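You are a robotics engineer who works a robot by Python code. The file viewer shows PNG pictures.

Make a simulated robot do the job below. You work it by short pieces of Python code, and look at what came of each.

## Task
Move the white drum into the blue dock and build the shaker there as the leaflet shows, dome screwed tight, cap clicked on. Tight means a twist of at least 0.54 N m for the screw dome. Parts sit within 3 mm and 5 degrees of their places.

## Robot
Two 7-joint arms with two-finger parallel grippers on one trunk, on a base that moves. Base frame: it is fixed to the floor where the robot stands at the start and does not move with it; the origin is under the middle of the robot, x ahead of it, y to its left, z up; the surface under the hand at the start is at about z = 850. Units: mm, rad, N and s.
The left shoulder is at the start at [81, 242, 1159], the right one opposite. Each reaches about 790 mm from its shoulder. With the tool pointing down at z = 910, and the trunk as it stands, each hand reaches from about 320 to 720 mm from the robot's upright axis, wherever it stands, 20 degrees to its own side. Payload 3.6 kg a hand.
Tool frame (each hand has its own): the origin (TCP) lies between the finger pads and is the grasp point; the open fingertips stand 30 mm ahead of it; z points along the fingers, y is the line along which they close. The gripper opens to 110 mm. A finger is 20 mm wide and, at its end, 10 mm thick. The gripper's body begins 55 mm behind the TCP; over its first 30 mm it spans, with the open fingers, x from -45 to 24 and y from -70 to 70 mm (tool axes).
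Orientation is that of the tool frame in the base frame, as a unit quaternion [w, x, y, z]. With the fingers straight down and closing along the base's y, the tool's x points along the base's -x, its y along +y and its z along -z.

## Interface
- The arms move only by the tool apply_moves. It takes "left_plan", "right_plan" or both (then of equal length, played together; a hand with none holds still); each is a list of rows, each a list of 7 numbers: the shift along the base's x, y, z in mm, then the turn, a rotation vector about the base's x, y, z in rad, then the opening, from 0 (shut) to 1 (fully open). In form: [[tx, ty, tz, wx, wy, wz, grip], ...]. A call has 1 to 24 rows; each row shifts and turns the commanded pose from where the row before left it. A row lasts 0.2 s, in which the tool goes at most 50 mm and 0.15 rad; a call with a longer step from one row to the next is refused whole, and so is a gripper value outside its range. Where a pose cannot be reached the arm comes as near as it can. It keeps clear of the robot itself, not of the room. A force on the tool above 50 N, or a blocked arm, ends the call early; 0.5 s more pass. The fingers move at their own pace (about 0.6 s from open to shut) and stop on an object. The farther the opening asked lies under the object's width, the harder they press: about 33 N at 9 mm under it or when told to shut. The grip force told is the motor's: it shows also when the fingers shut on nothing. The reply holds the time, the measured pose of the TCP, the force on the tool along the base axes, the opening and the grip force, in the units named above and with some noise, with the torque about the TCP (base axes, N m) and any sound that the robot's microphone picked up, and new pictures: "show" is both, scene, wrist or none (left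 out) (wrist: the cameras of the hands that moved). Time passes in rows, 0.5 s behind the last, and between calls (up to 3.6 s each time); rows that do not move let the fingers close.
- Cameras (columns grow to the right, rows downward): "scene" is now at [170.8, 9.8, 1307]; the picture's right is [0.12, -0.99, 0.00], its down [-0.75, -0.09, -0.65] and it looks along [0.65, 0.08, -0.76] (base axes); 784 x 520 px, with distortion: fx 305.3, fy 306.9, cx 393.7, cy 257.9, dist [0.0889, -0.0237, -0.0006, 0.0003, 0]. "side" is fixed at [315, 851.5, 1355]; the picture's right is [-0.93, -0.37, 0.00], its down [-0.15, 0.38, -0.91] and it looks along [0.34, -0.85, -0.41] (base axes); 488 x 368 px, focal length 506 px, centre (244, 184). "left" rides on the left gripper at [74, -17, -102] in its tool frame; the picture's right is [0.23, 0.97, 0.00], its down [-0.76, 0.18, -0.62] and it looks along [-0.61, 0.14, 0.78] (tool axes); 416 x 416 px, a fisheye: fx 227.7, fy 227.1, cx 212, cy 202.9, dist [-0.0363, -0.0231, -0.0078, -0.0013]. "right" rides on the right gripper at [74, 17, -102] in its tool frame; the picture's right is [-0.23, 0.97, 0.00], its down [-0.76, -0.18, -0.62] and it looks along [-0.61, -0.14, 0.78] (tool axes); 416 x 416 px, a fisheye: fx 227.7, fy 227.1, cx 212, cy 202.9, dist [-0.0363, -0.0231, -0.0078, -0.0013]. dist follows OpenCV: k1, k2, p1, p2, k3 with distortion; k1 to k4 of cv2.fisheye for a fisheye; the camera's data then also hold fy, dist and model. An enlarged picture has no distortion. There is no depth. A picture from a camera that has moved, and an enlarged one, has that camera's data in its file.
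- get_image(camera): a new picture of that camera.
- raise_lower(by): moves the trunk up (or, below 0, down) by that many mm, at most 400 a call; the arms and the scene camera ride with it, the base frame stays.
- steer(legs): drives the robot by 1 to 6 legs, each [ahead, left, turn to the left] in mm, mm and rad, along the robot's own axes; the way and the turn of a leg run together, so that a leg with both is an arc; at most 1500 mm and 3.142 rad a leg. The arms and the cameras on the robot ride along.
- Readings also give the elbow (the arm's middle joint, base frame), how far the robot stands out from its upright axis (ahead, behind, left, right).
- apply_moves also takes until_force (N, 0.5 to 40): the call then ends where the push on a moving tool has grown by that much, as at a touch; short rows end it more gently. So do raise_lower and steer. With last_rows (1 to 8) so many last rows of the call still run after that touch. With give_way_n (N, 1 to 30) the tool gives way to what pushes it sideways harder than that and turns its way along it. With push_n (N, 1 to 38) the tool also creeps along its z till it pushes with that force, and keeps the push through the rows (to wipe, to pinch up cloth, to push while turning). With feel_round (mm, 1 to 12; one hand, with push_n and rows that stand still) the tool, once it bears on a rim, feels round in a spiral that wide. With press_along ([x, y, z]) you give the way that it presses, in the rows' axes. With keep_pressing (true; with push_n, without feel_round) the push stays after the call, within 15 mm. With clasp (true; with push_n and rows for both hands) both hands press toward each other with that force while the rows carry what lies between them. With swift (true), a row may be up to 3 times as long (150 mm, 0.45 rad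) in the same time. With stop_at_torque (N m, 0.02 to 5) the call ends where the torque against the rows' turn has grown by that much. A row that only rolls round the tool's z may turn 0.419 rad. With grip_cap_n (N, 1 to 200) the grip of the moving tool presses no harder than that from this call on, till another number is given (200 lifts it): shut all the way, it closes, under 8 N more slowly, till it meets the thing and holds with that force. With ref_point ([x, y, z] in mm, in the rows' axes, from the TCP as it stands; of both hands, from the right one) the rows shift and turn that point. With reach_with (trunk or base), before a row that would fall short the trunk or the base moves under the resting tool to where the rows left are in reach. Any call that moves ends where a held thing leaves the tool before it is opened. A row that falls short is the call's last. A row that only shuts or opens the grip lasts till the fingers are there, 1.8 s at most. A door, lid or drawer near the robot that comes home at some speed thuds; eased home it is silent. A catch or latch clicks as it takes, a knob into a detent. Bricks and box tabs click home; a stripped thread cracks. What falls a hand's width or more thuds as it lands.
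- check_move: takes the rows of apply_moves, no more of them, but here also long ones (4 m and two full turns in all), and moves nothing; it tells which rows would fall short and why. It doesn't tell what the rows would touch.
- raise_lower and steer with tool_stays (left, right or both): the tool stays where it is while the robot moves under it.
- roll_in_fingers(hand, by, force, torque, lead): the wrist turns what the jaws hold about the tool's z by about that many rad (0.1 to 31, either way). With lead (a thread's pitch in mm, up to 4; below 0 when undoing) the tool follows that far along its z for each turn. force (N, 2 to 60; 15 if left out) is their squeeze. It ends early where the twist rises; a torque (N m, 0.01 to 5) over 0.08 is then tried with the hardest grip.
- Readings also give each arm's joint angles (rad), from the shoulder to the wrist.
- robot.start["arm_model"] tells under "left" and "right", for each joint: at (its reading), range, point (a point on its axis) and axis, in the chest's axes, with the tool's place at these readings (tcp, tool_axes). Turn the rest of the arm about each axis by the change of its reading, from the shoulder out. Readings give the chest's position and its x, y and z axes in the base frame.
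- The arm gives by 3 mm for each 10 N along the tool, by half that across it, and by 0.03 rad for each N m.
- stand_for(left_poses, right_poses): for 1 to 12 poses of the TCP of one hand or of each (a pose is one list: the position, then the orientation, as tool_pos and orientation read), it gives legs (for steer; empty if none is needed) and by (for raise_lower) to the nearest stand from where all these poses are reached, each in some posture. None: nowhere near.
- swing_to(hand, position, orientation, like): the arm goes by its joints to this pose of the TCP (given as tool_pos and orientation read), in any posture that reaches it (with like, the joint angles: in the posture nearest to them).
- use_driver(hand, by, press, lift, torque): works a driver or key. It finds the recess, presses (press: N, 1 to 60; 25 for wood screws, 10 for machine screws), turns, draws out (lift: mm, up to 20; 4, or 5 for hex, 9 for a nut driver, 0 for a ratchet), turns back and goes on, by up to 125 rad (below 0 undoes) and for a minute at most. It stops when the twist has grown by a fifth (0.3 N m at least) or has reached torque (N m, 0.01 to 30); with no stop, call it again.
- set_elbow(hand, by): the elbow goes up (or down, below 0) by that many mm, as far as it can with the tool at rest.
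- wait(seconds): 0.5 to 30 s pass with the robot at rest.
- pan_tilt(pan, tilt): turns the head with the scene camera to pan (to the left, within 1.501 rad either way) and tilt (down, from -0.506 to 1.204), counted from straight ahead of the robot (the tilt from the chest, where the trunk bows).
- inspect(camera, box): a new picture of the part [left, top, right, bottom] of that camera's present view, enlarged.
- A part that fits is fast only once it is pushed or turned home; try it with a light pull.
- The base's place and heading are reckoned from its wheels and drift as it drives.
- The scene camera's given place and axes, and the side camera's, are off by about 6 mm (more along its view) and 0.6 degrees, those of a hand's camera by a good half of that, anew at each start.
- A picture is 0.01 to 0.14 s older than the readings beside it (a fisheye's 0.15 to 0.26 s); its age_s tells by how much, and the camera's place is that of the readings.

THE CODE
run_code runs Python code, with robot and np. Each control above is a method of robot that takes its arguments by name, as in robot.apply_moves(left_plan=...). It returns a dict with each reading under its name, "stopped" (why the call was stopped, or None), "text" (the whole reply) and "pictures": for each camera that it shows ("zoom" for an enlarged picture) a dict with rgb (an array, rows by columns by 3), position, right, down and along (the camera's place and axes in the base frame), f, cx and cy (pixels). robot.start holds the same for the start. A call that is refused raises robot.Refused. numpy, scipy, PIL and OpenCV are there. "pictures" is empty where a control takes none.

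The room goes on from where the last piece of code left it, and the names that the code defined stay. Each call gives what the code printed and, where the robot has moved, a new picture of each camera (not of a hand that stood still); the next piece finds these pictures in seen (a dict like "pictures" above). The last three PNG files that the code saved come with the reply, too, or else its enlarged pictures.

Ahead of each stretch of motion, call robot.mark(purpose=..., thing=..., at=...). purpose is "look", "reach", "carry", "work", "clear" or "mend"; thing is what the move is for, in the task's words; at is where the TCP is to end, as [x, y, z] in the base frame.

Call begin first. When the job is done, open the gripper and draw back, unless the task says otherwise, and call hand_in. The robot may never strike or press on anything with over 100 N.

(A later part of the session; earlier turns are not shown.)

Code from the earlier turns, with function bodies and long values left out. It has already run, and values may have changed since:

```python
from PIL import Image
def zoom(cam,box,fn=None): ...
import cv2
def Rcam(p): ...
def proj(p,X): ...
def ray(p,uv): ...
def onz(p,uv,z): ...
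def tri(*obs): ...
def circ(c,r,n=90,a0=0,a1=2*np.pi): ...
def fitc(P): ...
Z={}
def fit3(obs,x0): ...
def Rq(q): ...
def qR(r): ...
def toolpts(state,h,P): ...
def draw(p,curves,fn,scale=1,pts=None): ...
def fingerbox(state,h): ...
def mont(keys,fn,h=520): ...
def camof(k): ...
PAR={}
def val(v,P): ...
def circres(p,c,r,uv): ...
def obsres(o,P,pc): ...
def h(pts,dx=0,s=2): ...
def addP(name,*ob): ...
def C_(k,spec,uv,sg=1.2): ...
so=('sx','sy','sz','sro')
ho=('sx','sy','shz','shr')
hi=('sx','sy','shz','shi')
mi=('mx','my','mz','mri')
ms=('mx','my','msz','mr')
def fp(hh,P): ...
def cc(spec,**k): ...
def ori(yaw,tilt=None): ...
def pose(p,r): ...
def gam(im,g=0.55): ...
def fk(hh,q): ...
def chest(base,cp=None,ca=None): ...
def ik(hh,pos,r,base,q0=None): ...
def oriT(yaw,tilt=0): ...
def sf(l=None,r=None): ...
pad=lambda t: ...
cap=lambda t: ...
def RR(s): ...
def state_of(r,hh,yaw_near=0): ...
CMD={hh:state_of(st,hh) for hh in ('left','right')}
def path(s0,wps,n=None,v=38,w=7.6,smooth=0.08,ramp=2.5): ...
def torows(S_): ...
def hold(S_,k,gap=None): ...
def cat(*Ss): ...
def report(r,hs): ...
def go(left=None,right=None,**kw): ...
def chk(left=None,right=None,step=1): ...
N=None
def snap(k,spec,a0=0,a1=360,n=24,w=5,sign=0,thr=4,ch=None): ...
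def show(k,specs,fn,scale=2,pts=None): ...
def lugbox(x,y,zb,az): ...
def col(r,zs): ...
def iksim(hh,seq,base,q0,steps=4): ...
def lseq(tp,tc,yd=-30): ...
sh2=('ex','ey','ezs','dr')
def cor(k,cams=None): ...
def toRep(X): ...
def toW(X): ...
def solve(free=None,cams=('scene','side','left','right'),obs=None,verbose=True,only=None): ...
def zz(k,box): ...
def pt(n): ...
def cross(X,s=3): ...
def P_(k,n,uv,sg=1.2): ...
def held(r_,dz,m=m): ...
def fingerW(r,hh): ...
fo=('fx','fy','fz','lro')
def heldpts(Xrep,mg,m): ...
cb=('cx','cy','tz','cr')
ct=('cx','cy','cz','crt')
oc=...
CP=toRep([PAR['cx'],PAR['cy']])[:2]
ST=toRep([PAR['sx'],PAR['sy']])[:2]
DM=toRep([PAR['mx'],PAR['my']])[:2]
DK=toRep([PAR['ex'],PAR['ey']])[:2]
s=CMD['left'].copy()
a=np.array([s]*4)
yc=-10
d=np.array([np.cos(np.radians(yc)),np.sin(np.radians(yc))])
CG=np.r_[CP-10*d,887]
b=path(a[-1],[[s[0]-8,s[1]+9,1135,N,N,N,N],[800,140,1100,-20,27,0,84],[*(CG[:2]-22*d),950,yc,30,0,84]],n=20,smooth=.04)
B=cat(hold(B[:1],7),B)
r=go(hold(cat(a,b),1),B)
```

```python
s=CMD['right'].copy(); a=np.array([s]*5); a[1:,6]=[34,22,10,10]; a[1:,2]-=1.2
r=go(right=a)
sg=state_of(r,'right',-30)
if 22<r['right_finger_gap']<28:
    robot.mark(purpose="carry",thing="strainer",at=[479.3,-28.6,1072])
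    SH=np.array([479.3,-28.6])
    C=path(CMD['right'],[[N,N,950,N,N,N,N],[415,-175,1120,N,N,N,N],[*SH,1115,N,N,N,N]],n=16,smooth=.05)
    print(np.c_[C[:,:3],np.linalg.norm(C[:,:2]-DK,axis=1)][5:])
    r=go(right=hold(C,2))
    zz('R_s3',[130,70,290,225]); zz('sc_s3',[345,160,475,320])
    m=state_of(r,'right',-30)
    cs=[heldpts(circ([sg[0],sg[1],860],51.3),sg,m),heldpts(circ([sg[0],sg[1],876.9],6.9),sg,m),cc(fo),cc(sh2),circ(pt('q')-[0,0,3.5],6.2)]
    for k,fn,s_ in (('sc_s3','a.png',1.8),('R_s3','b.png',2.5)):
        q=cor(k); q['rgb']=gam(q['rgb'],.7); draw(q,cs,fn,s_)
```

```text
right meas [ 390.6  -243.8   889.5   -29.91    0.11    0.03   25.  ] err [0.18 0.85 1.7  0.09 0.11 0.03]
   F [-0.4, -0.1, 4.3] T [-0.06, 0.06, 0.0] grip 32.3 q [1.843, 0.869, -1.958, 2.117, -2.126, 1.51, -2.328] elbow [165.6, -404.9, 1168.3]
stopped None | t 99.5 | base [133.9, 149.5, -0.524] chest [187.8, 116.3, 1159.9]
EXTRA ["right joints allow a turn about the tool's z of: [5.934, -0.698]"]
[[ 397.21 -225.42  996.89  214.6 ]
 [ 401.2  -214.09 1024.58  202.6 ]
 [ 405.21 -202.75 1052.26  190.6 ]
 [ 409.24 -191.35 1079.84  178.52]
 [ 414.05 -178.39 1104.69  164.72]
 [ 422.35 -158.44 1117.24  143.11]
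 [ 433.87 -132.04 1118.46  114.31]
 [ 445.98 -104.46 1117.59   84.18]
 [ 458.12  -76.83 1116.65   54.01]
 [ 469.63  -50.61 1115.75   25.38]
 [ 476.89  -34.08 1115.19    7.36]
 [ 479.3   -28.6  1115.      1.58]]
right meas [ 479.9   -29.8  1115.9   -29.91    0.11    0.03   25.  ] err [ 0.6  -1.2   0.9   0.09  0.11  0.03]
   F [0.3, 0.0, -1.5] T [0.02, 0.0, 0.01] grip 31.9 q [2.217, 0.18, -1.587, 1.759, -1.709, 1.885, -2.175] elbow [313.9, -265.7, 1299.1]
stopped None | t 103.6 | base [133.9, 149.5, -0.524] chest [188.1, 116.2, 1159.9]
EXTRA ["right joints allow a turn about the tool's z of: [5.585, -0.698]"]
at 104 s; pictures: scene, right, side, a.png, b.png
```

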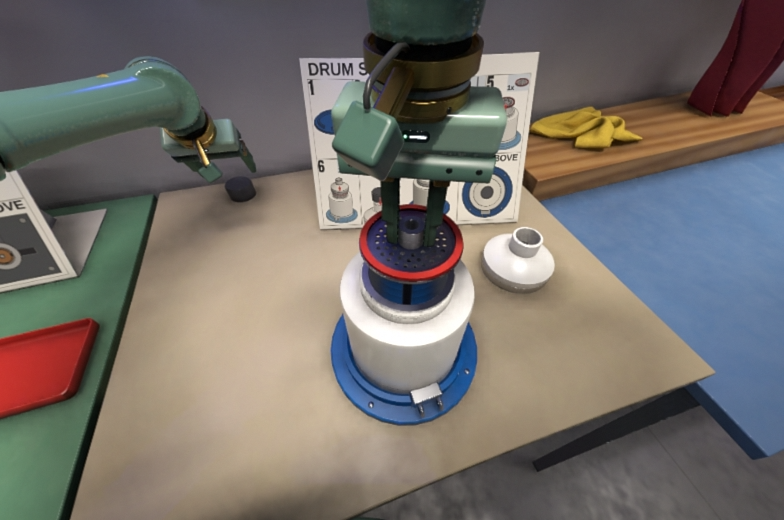

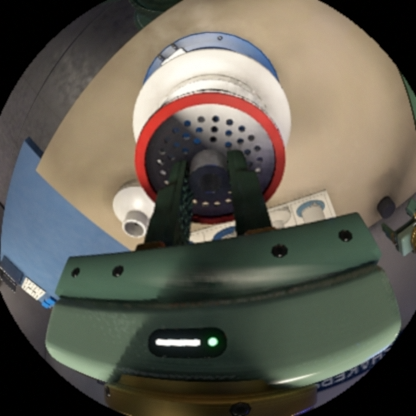

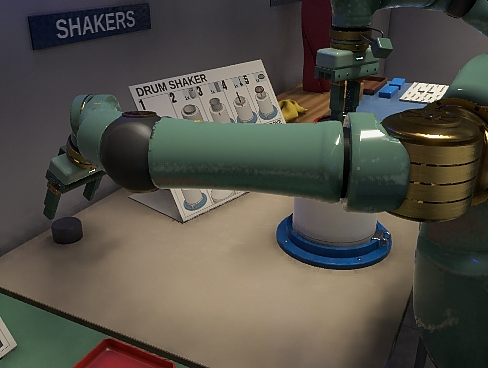

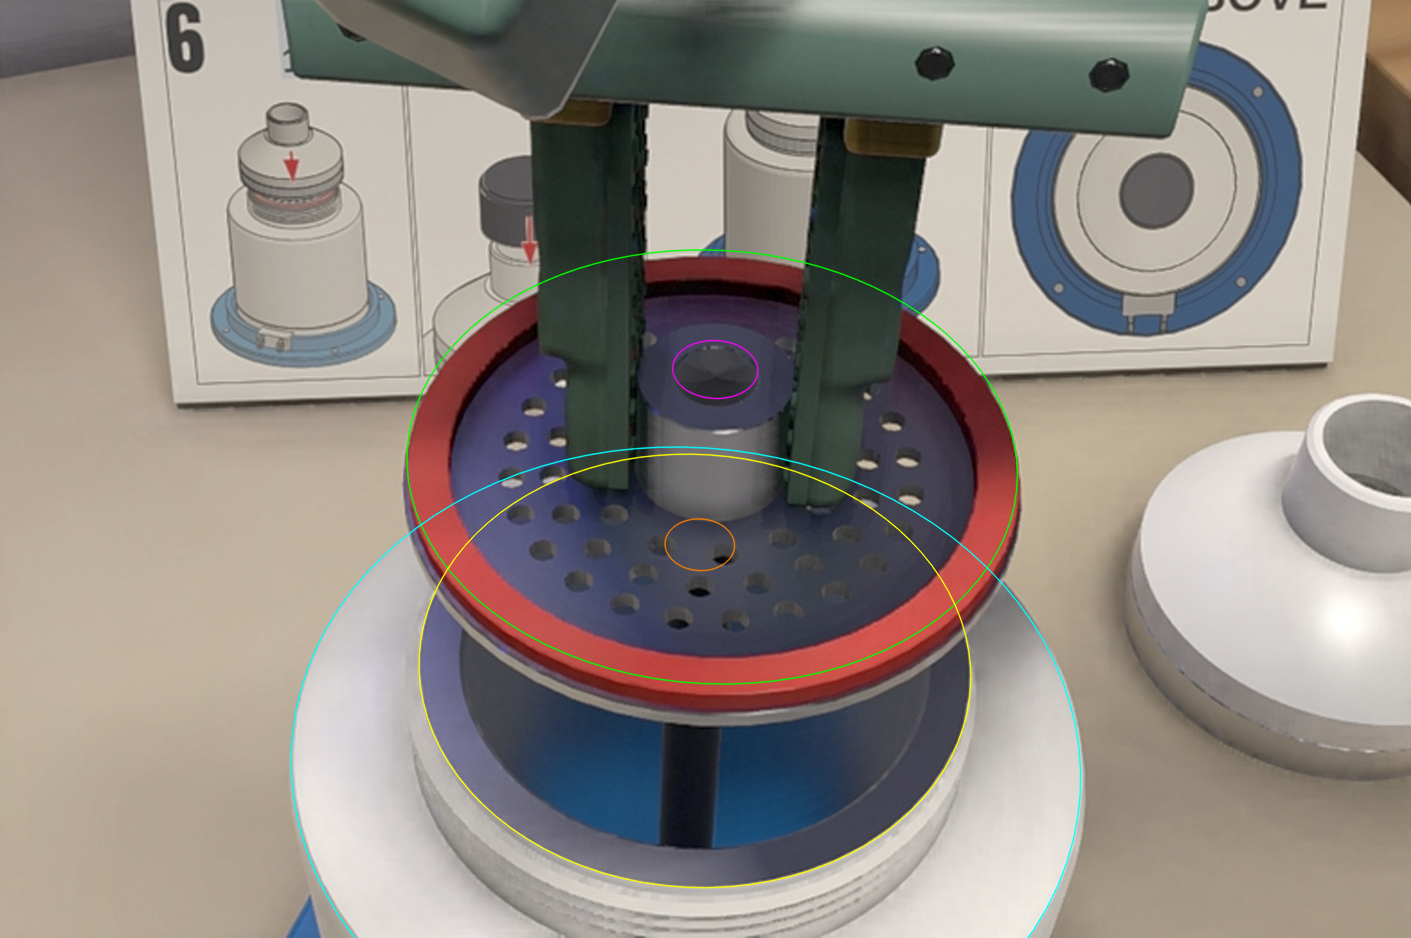

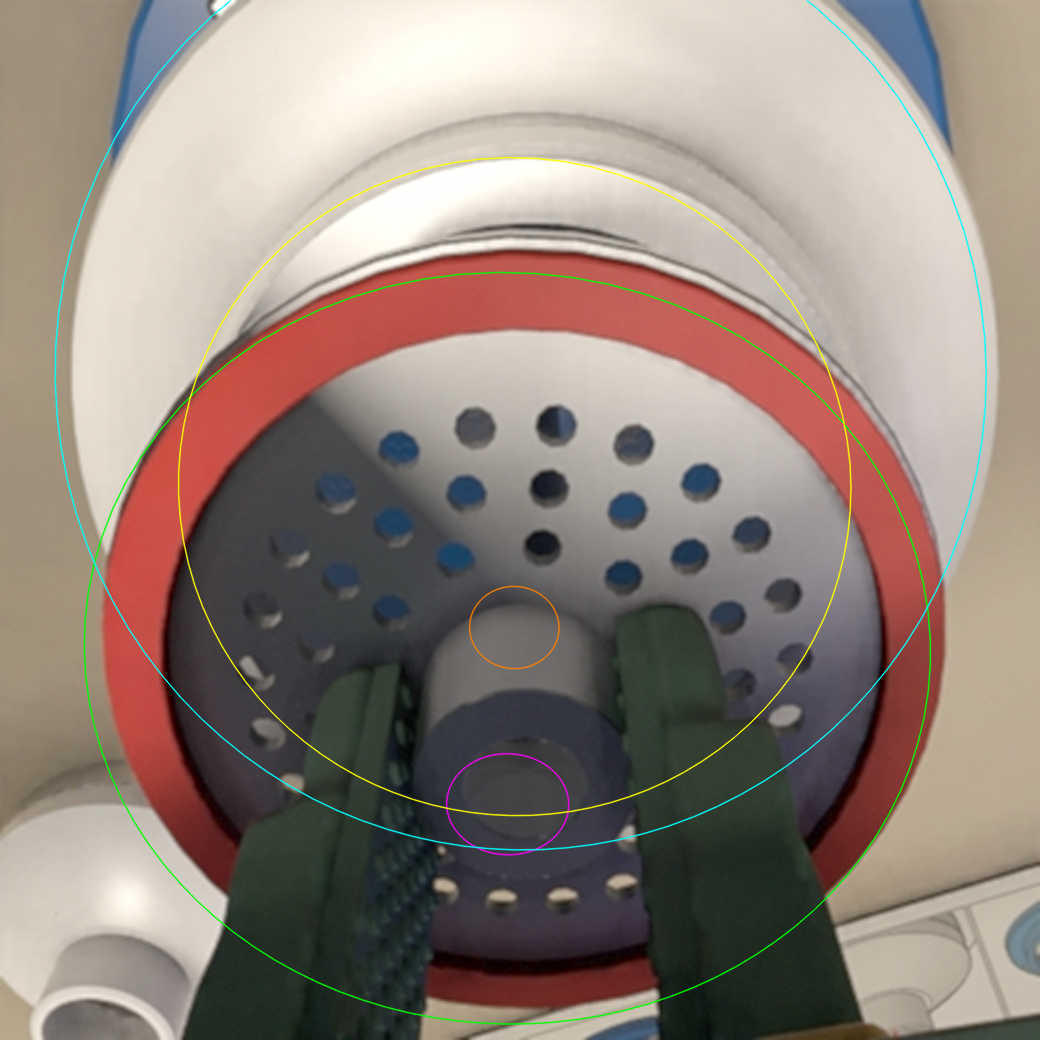

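```python
s=CMD['right']
C=path(s,[[s[0]+.6,s[1]+.4,1110,N,N,N,N],[N,N,1066,N,N,N,N]],n=12,ramp=1.5,smooth=.02)
r=go(right=hold(C,2),until_force=6)
zz('R_s4',[120,45,300,225]); zz('sc_s4',[345,200,475,335])
Image.fromarray(gam(cv2.resize(Z['R_s4']['rgb'],None,fx=2,fy=2),.7)).save('a.png'); Image.fromarray(gam(Z['sc_s4']['rgb'],.7)).save('b.png')
```

```text
right meas [ 480.6   -28.4  1068.7   -29.91    0.14   -0.08   25.  ] err [ 0.7  -0.2   2.7   0.09  0.14 -0.08]
   F [-0.5, -1.5, 3.4] T [0.01, 0.01, 0.03] grip 32.8 q [2.129, 0.175, -1.634, 1.817, -1.766, 1.798, -2.091] elbow [323.4, -271.3, 1271.1]
stopped None | t 106.6 | base [133.9, 149.5, -0.524] chest [187.8, 116.3, 1160.0]
EXTRA ["right joints allow a turn about the tool's z of: [5.585, -0.873]"]
at 107 s; pictures: scene, right, side, a.png, b.png
```

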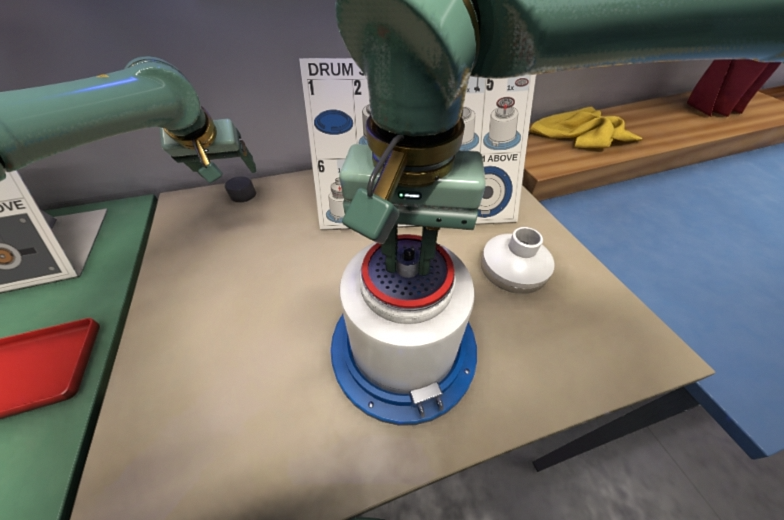

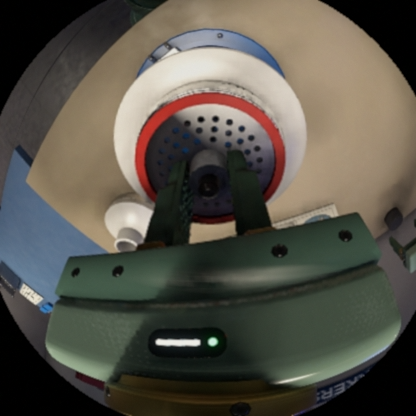

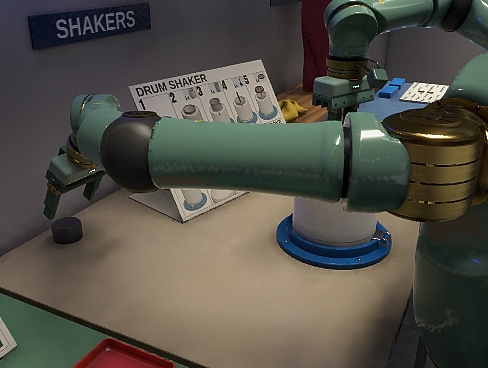

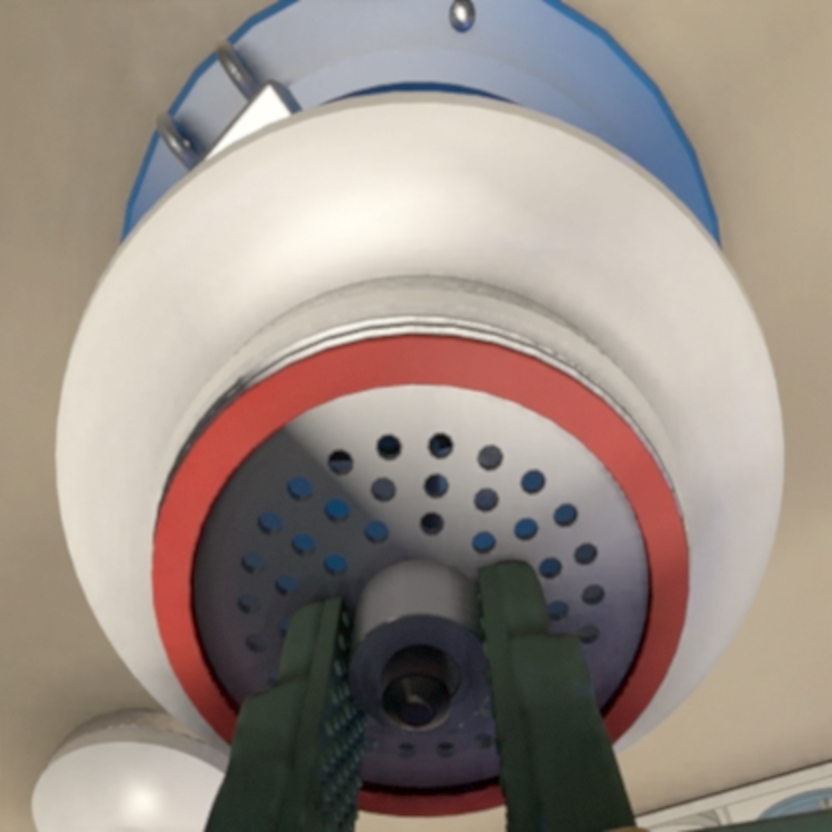

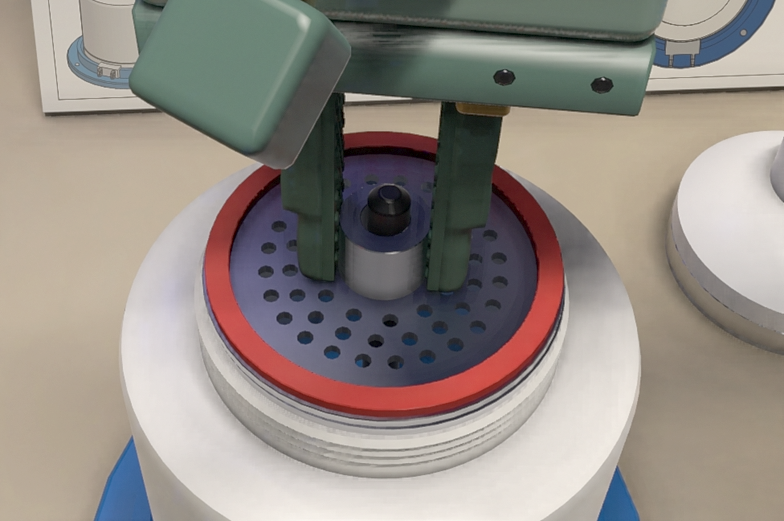

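```python
PAR.update(mnr=24.,mnz=903.,mtz=929.)
nb=('mx','my','mnz','mnr')
on=[('c','sc_r1',nb,h([(603,185),(640,245),(705,265),(765,248)]),1.0),('c','sd_dock',nb,h([(1266,135),(1322,153),(1372,142)],976),1.0)]
solve(['mnr','mnz'],cams=(),obs=on)
s=CMD['right'].copy(); a=np.array([s]*4); a[1:,2]+=[1,1.8,1.8]; a[1:,6]=[34,44,44]
b=path(a[-1],[[N,N,1125,N,N,N,N],[DM[0]-8,DM[1]+35,1085,-3,N,N,78],[*DM,1010,0,N,N,78],[*DM,936,0,N,N,78]],n=19,smooth=.04)
print(b[:,[0,1,2,3,6]])
C=path(b[-1],[[N,N,1000,N,N,N,N],[515,-185,1165,5,N,N,N],[*DK,1162,10,N,N,N],[*DK,1100,N,N,N,N]],smooth=.03)
D=path(C[-1],[[N,N,N,-100,N,N,N],[N,N,N,-200,N,N,N],[N,N,N,-335,N,N,N]],smooth=0)
chk(right=cat(a,b,C)); chk(right=cat(a,b,C,D))
```

```text
mnr=24.02±0.5, mnz=903.32±0.7
[[ 479.9   -28.2  1067.8   -30.     44.  ]
 [ 479.9   -28.21 1073.22  -30.     44.  ]
 [ 479.93  -28.34 1089.24  -29.98   44.02]
 [ 480.62  -31.24 1111.27  -29.63   44.47]
 [ 484.11  -45.93 1120.15  -27.82   46.74]
 [ 489.88  -70.18 1117.32  -24.84   50.49]
 [ 495.99  -95.91 1112.68  -21.68   54.47]
 [ 502.12 -121.68 1107.99  -18.52   58.46]
 [ 508.24 -147.44 1103.3   -15.35   62.45]
 [ 514.36 -173.21 1098.61  -12.19   66.43]
 [ 520.49 -198.97 1093.91   -9.02   70.42]
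 [ 526.52 -224.36 1088.72   -5.91   74.3 ]
 [ 531.62 -245.95 1078.38   -3.38   77.13]
 [ 534.93 -260.22 1058.11   -1.96   77.95]
 [ 537.51 -271.52 1034.06   -0.98   78.  ]
 [ 539.46 -280.04 1009.15   -0.25   78.  ]
 [ 540.09 -282.78  982.89   -0.02   78.  ]
 [ 540.13 -282.98  957.41   -0.     78.  ]
 [ 540.13 -282.98  941.33   -0.     78.  ]
 [ 540.13 -282.98  936.      0.     78.  ]]
right hand would fall short: row 9, 10, 11, 12, 13, 14, 15, 16, 17, 18, 19, 20, 21, 22 (row 9: joint 7 at its end (1 is at the shoulder); short by 25.0 mm and 0.052 rad; another posture of the arm reaches the last pose; with reach_with the robot looks for a place from which the rows are in reach)
right hand would fall short: row 4, 5, 6, 7, 8, 9, 10 (row 4: joint 7 at its end (1 is at the shoulder); short by 25.0 mm and 0.052 rad; another posture of the arm reaches the last pose; with reach_with the robot looks for a place from which the rows are in reach)
at 107 s; pictures: scene, side
```

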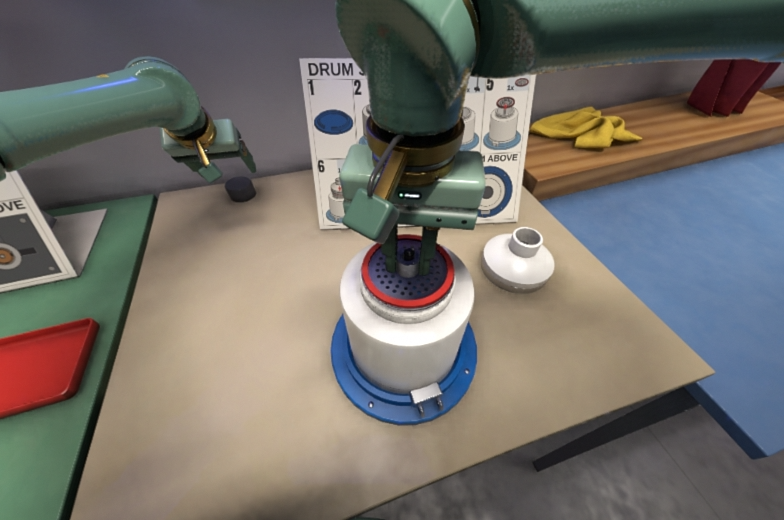

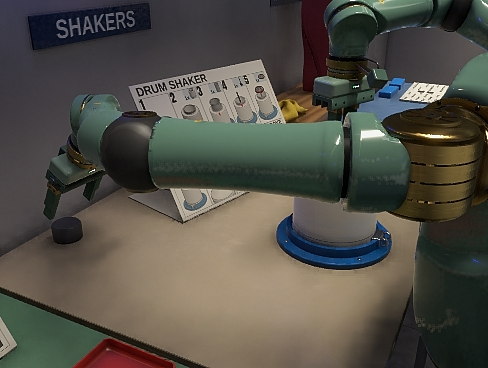

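```python
b=path(a[-1],[[N,N,1125,N,N,N,N],[DM[0]-8,DM[1]+35,1085,-32,N,N,78],[*DM,1010,-32,N,N,78],[*DM,935,-32,N,N,78]],n=19,smooth=.04)
C=path(b[-1],[[N,N,1000,N,N,N,N],[515,-185,1150,-20,N,N,N],[*DK,1140,5,N,N,N],[*DK,1100,N,N,N,N]],smooth=.03)
D=path(C[-1],[[N,N,N,-100,N,N,N],[N,N,N,-200,N,N,N],[N,N,N,-325,N,N,N]],smooth=0)
t=robot.check_move(right_plan=torows(cat(a,b,C)[::2]))['text']; print(t); chk(right=cat(a,b,C,D))
if t.startswith('every'):
    robot.mark(purpose="reach",thing="dome",at=[540,-283,935])
    r=go(right=hold(cat(a,b),2))
    zz('R_m1',[120,60,300,240]); zz('sc_s5',[345,215,475,335])
    draw(cor('R_m1'),[cc(mi),cc(ms),cc(nb)]+fingerW(r,'right'),'a.png',2)
    PAR.update(gx=PAR['fx'],gy=PAR['fy'],gz=1039.3); go_=('gx','gy','gz','sro')
    show('sc_s5',[go_,sh2],'b.png',1.5)
```

```text
every row is in reach
every row is in reach
right meas [ 540.7  -282.8   934.8   -32.05    0.19    0.17   78.  ] err [ 0.57  0.18 -0.2  -0.05  0.19  0.17]
   F [1.1, -0.8, -0.7] T [-0.02, 0.02, -0.03] grip 0.1 q [1.89, 0.51, -1.902, 1.436, -1.876, 1.583, -2.69] elbow [268.0, -357.2, 1189.5]
stopped None | t 112.0 | base [133.9, 149.5, -0.524] chest [188.0, 116.2, 1159.9]
EXTRA ["right joints allow a turn about the tool's z of: [6.109, -0.349]"]
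at 112 s; pictures: scene, right, side, a.png, b.png
```

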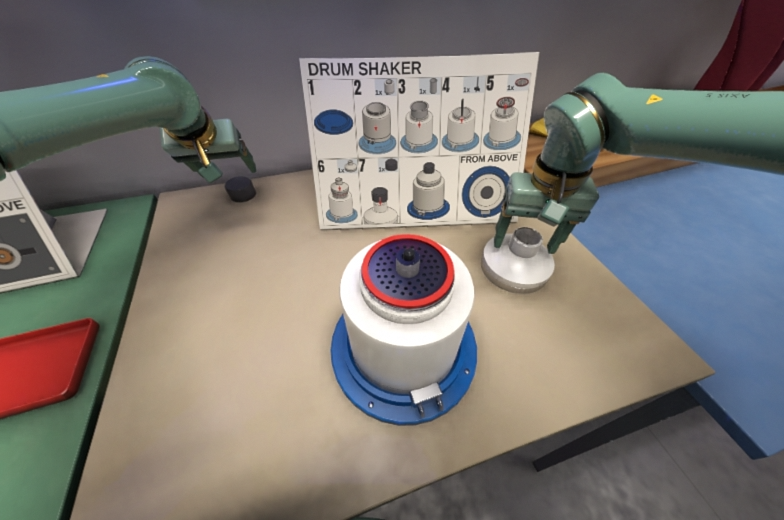

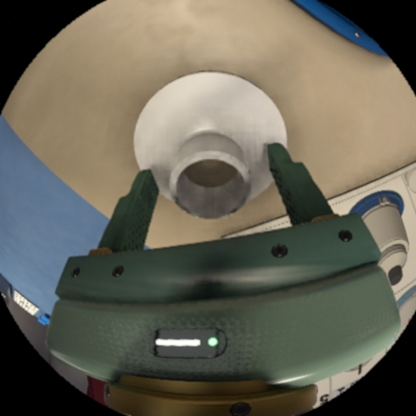

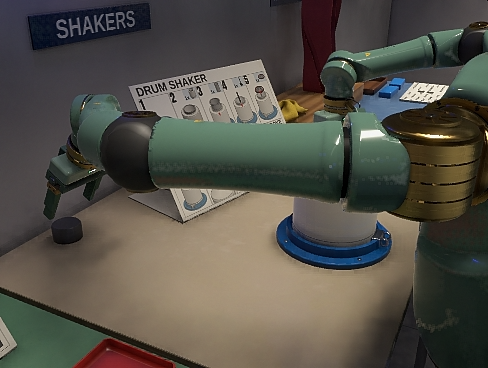

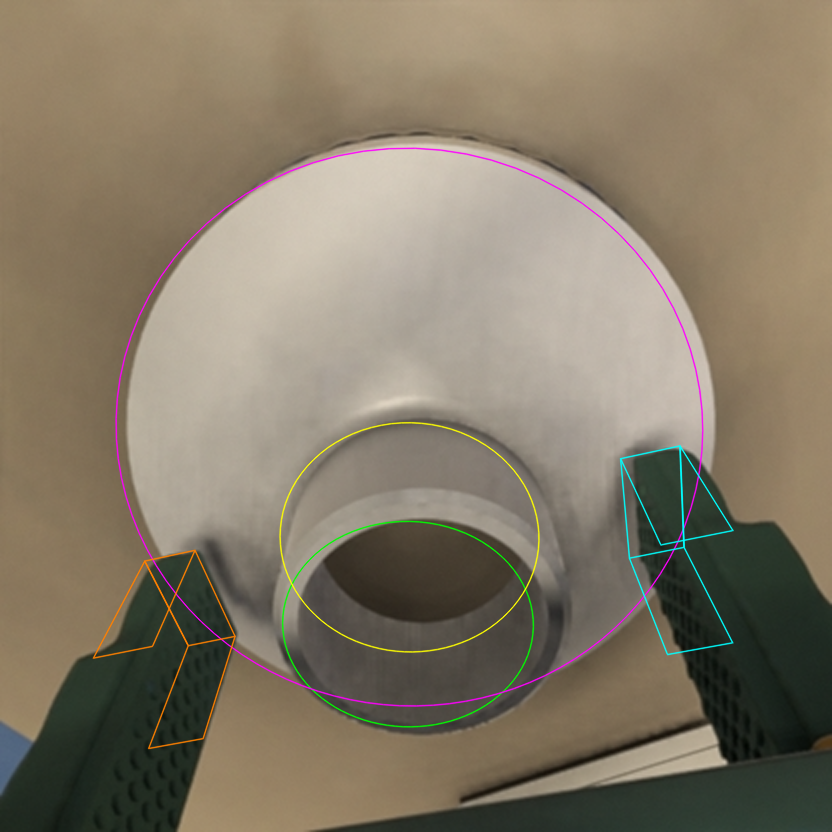

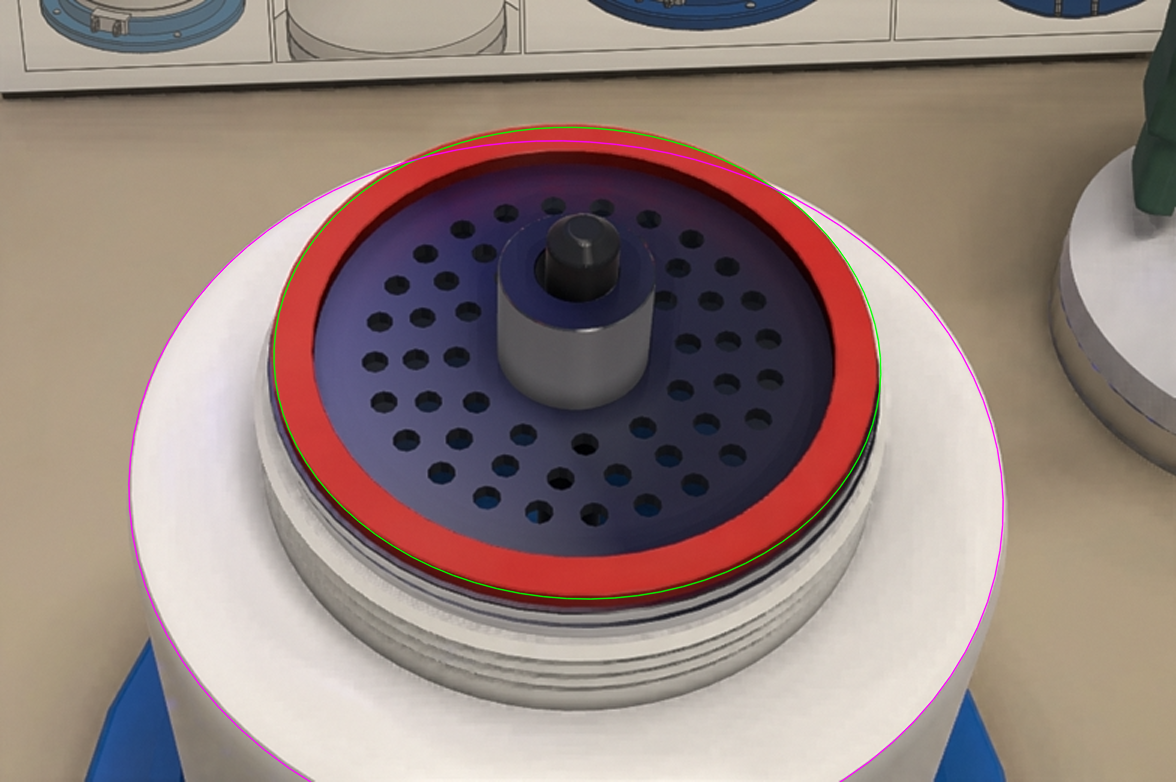

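```python
s=CMD['right'].copy(); a=np.array([s]*5); a[1:,6]=[60,46,30,30]; a[1:,0]-=.8; a[1:,1]+=.5
r=go(right=a); dg=state_of(r,'right',-30)
if 43<r['right_finger_gap']<51:
    robot.mark(purpose="carry",thing="dome",at=[479,-27,1105])
    C=path(CMD['right'],[[N,N,1000,N,N,N,N],[517,-190,1158,-20,N,N,N],[DK[0]-.5,DK[1]+.7,1158,5,N,N,N],[N,N,1132,N,N,N,N]],n=18,smooth=.04)
    print(np.c_[C[:,:4],np.linalg.norm(C[:,:2]-DK,axis=1)][6:])
```

```text
right meas [ 540.2  -282.7   934.5   -32.05    0.08    0.14   47.5 ] err [ 0.87 -0.22 -0.5  -0.05  0.08  0.14]
   F [-0.3, 0.1, -0.2] T [0.01, 0.0, 0.0] grip 32.4 q [1.892, 0.51, -1.902, 1.438, -1.876, 1.585, -2.688] elbow [263.0, -355.7, 1190.3]
stopped None | t 113.6 | base [133.9, 149.5, -0.524] chest [188.1, 116.1, 1159.9]
EXTRA ["right joints allow a turn about the tool's z of: [6.109, -0.349]"]
[[ 530.73 -246.85 1060.87  -27.38  225.81]
 [ 527.26 -232.5  1085.39  -25.51  211.05]
 [ 523.8  -218.15 1109.9   -23.65  196.28]
 [ 520.28 -203.59 1134.02  -21.75  181.3 ]
 [ 516.05 -185.85 1152.39  -19.29  163.07]
 [ 510.17 -160.92 1157.71  -15.55  137.45]
 [ 503.66 -133.23 1158.    -11.33  109.  ]
 [ 497.12 -105.37 1158.     -7.07   80.39]
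 [ 490.57  -77.52 1157.99   -2.82   51.78]
 [ 484.19  -50.36 1157.28    1.33   23.88]
 [ 479.82  -31.76 1149.22    4.17    4.79]
 [ 478.74  -27.17 1136.82    4.87    0.33]
 [ 478.55  -26.34 1132.      5.      0.86]]
at 114 s; pictures: scene, right, side
```

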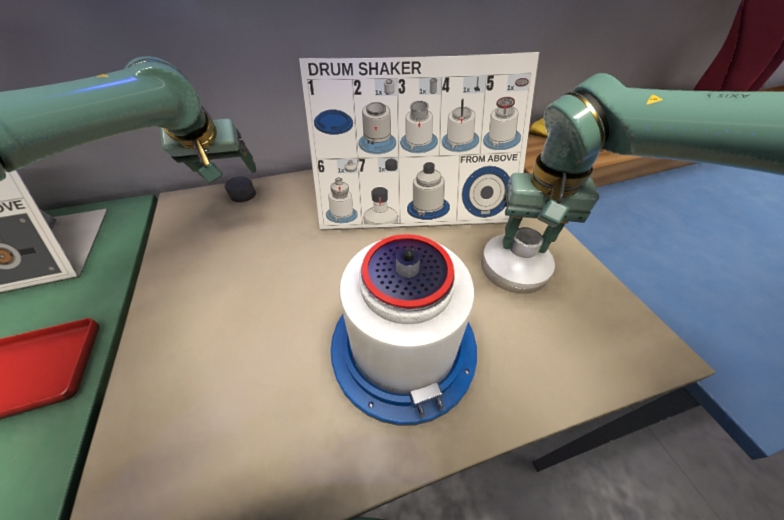

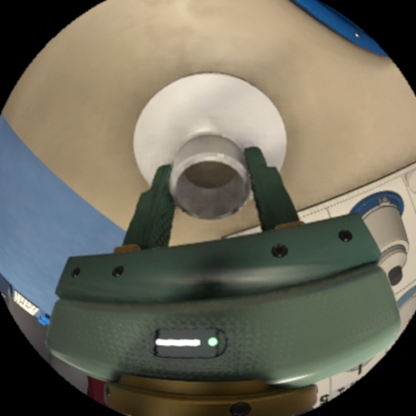

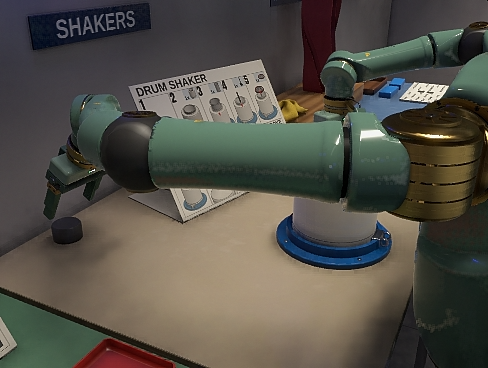

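```python
C=path(CMD['right'],[[N,N,1000,N,N,N,N],[517,-190,1162,-20,N,N,N],[DK[0]-.5,DK[1]+.7,1162,5,N,N,N],[N,N,1132,N,N,N,N]],n=19,smooth=.04)
r=go(right=hold(C,2))
zz('sc_m2',[335,190,485,345]); zz('R_m2',[115,30,305,220])
m=state_of(r,'right',0)
cs=[heldpts(circ([dg[0],dg[1],877.8],60.4),dg,m),heldpts(circ([dg[0],dg[1],850],61),dg,m),heldpts(circ([dg[0],dg[1],903.3],24),dg,m),cc(sh2)]
for k,fn,s_ in (('sc_m2','a.png',2),('R_m2','b.png',2.5)):
    q=cor(k); draw(q,cs,fn,s_)
```

```text
right meas [ 479.3   -27.1  1134.4     4.81    0.12    0.22   47.5 ] err [ 0.75 -0.76  2.4  -0.19  0.12  0.22]
   F [0.9, -0.2, -1.7] T [-0.01, -0.01, -0.05] grip 32.6 q [2.288, 0.173, -1.611, 1.726, -1.627, 1.868, -2.812] elbow [303.9, -258.6, 1317.1]
stopped None | t 117.9 | base [133.9, 149.5, -0.524] chest [188.1, 116.2, 1159.9]
EXTRA ["right joints allow a turn about the tool's z of: [6.283, -0.175]"]
at 118 s; pictures: scene, right, side, a.png, b.png
```

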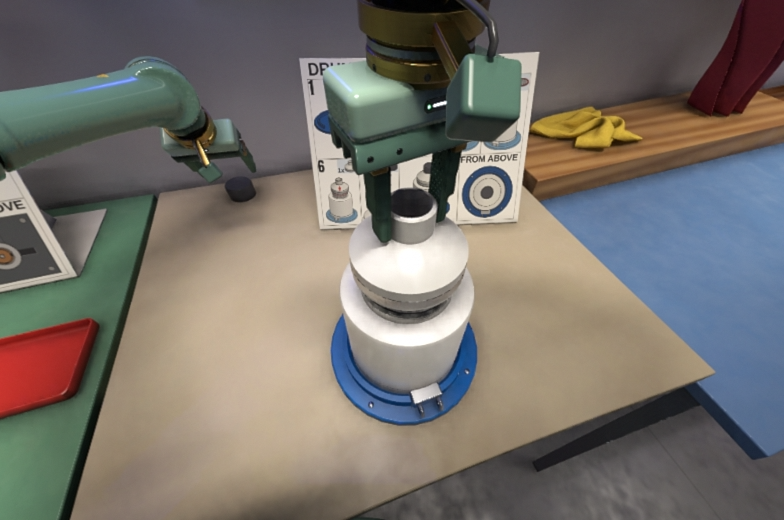

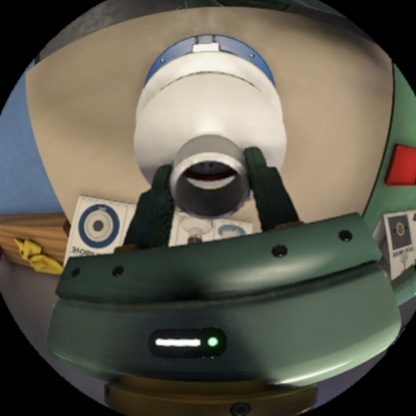

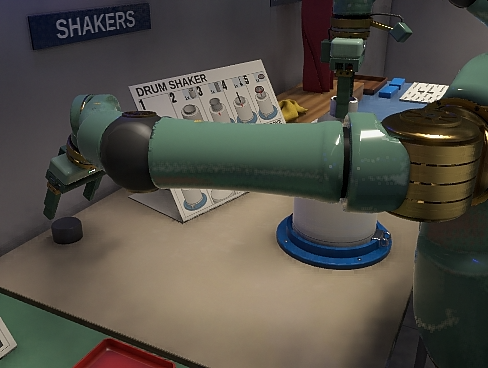

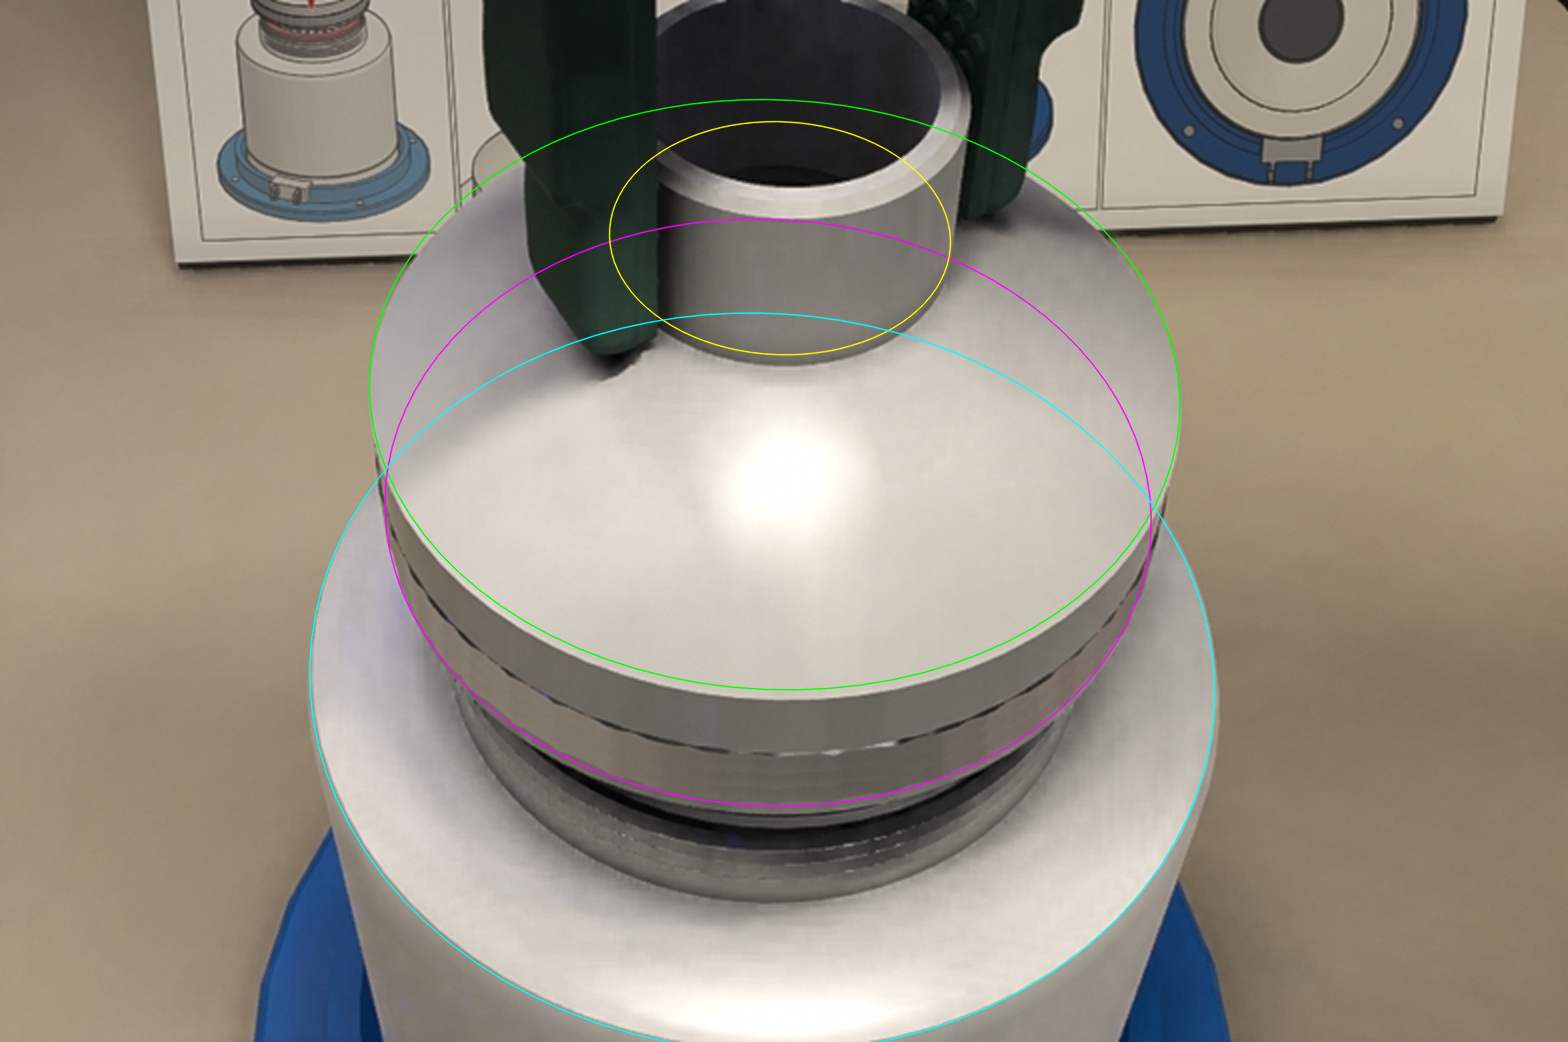

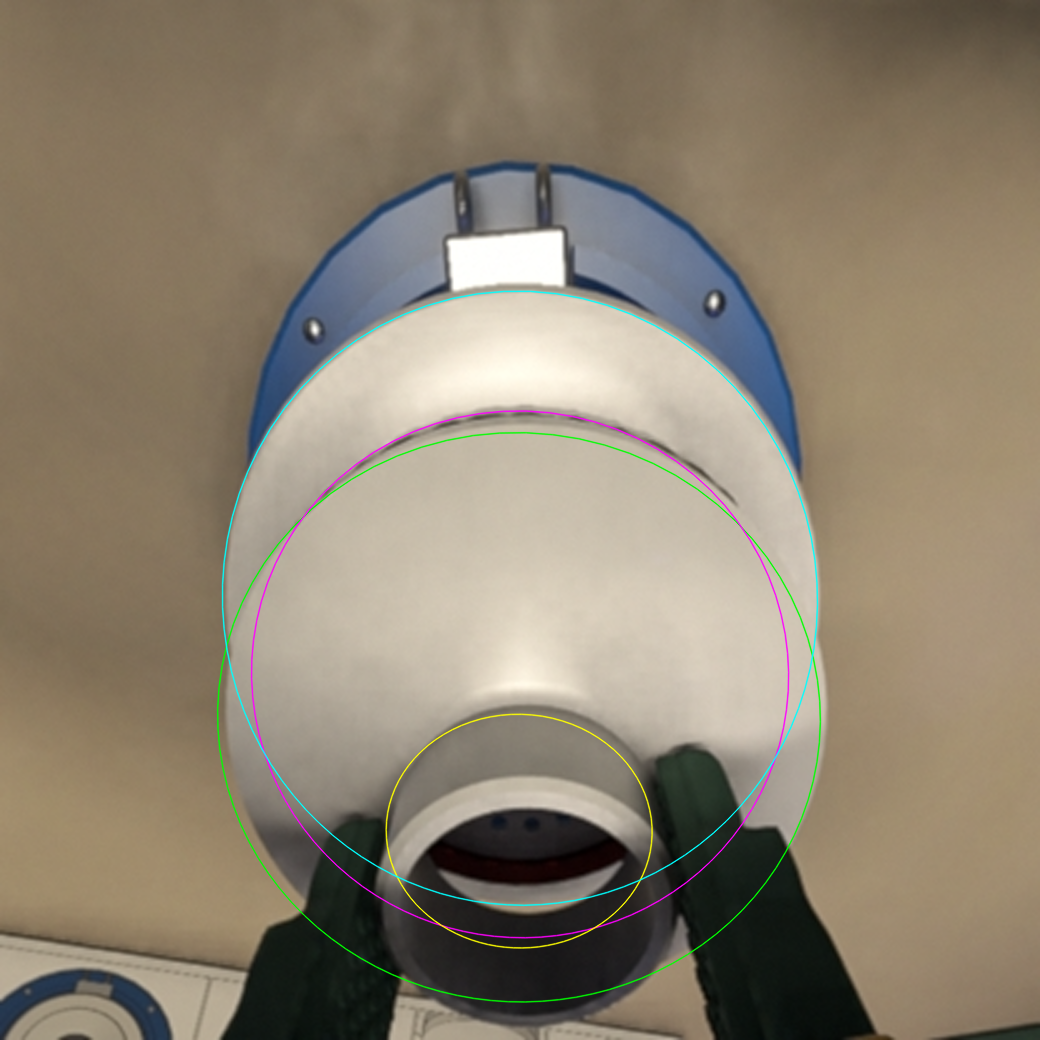

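```python
s=CMD['right']
C=path(s,[[s[0]+.4,s[1]-.2,1127,N,N,s[5]-.15,N],[N,N,1094,N,N,N,N]],n=12,ramp=1.5,smooth=.02)
r=go(right=hold(C,2),until_force=6)
zz('sc_m3',[335,200,485,355]); m=state_of(r,'right',0)
cs=[heldpts(circ([dg[0],dg[1],877.8],60.4),dg,m),heldpts(circ([dg[0],dg[1],850],61),dg,m),cc(sh2)]
draw(cor('sc_m3'),cs,'a.png',1.5)
```

```text
right meas [ 479.4   -26.3  1104.6     4.93    0.12    0.11   47.5 ] err [ 0.45  0.24 10.6  -0.07  0.12  0.26]
   F [1.0, -0.4, -0.8] T [0.03, 0.0, 0.03] grip 32.5 q [2.234, 0.175, -1.635, 1.775, -1.662, 1.808, -2.751] elbow [310.3, -263.8, 1299.1]
stopped stopped in row 11 (right hand): the force on the tool changed by as much as was asked; the commanded pose now lies on the row's line, as far along as the tool got | t 120.6 | base [133.9, 149.5, -0.524] chest [188.2, 116.1, 1159.9]
EXTRA ["right joints allow a turn about the tool's z of: [6.283, -0.175]", "stopped in row 11 (right hand): the force on the tool changed by as much as was asked; the commanded pose now lies on the row's line, as far along as the tool got"]
at 121 s; pictures: scene, right, side, a.png
```

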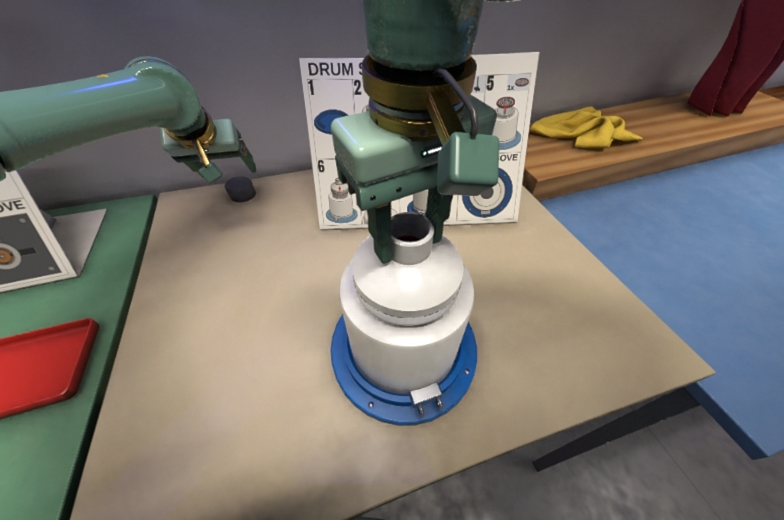

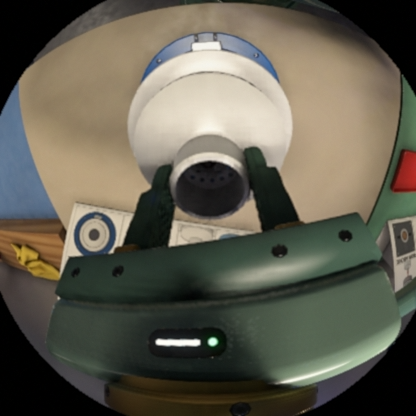

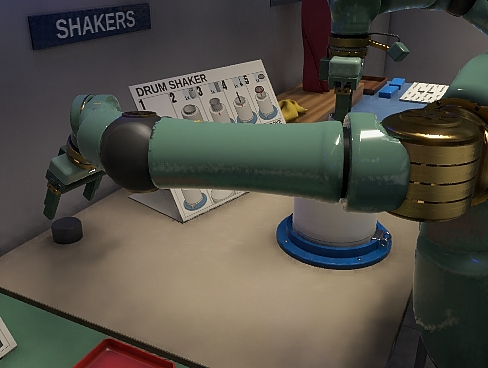

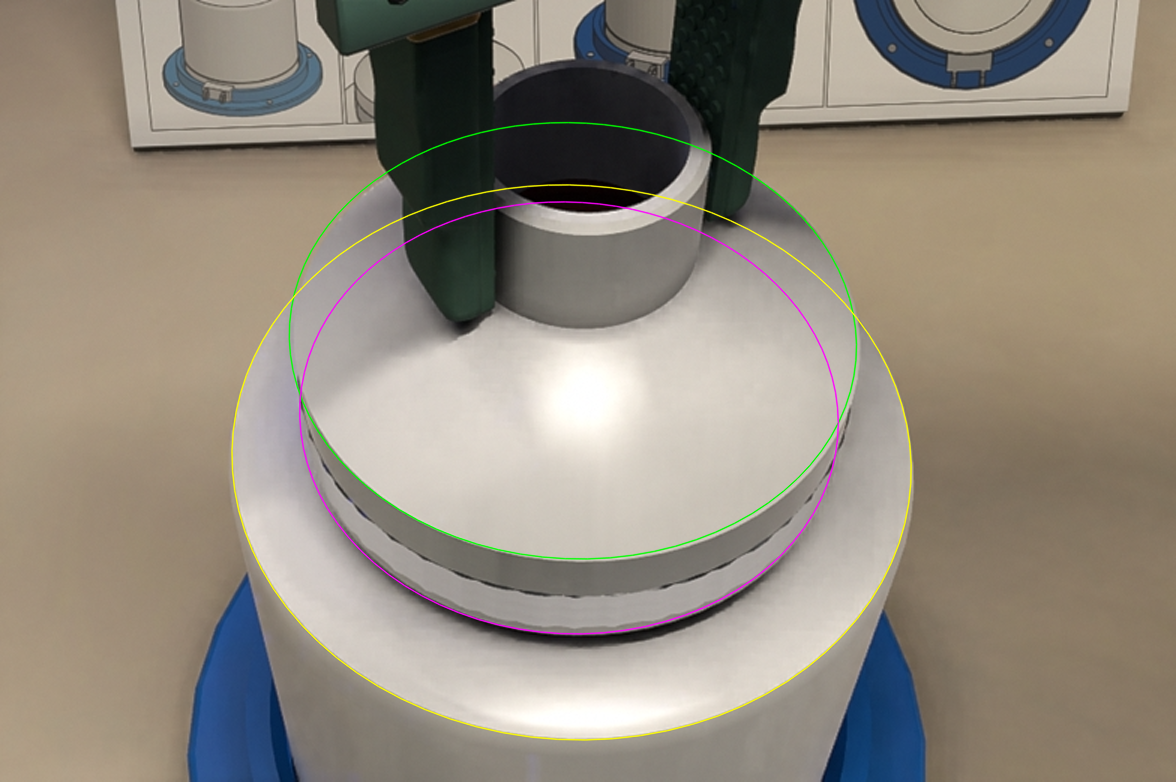

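```python
CMD['right'][2]=1104.0
robot.mark(purpose="work",thing="dome",at=[479,-27,1100])
C=path(CMD['right'],[[N,N,N,5-215,N,N,N]],n=22,ramp=2.5)
r=go(right=C,push_n=7,stop_at_torque=0.35)
print(r['text'])
```

```text
right meas [ 479.6   -28.1  1101.6  -210.02    0.11    0.03   47.5 ] err [ 0.65 -1.56 -2.4  -0.02  0.11  0.18]
   F [1.2, -1.2, 4.0] T [-0.04, 0.02, 0.06] grip 32.7 q [2.128, 0.173, -1.531, 1.773, -1.813, 1.948, 0.979] elbow [319.4, -267.5, 1274.6]
stopped None | t 125.4 | base [133.9, 149.5, -0.524] chest [187.9, 116.2, 1159.9]
EXTRA ["right joints allow a turn about the tool's z of: [2.094, -4.014]"]
time_s: 125.4
left_tool_pos: [936.3, 170.7, 949.3]
left_orientation: [0.253, 0.083, 0.963, -0.025]
left_contact_force: [-0.4, 0.4, 0.1]
left_wrist_torque: [0.03, -0.04, -0.04]
left_finger_gap: 83.2
left_grasp_force: 0.0
left_joint angles: [1.737, 0.824, -1.709, 1.145, 1.607, -1.227, 1.127]
left_elbow: [631.4, 378.7, 1151.9]
right_tool_pos: [479.6, -28.1, 1101.6]
right_orientation: [0.0, 0.966, -0.259, -0.001]
right_contact_force: [1.2, -1.2, 4.0]
right_wrist_torque: [-0.04, 0.02, 0.06]
right_finger_gap: 47.5
right_grasp_force: 32.7
right_joint angles: [2.128, 0.173, -1.531, 1.773, -1.813, 1.948, 0.979]
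right_elbow: [319.4, -267.5, 1274.6]
right joints allow a turn about the tool's z of: [2.094, -4.014]
trunk travel left (down, up): [-273.0, 490.0]
robot x, y, heading: [133.9, 149.5, -0.524]
stands out: [724.0, 323.0, 517.0, 316.0]
chest position: [187.9, 116.2, 1159.9]
chest axes: [[0.8529, -0.4925, -0.1734], [0.5001, 0.866, -0.0001], [0.1502, -0.0867, 0.9848]]
head pan, tilt: [0.12, 0.86]
at 125 s; pictures: scene, right, side
```

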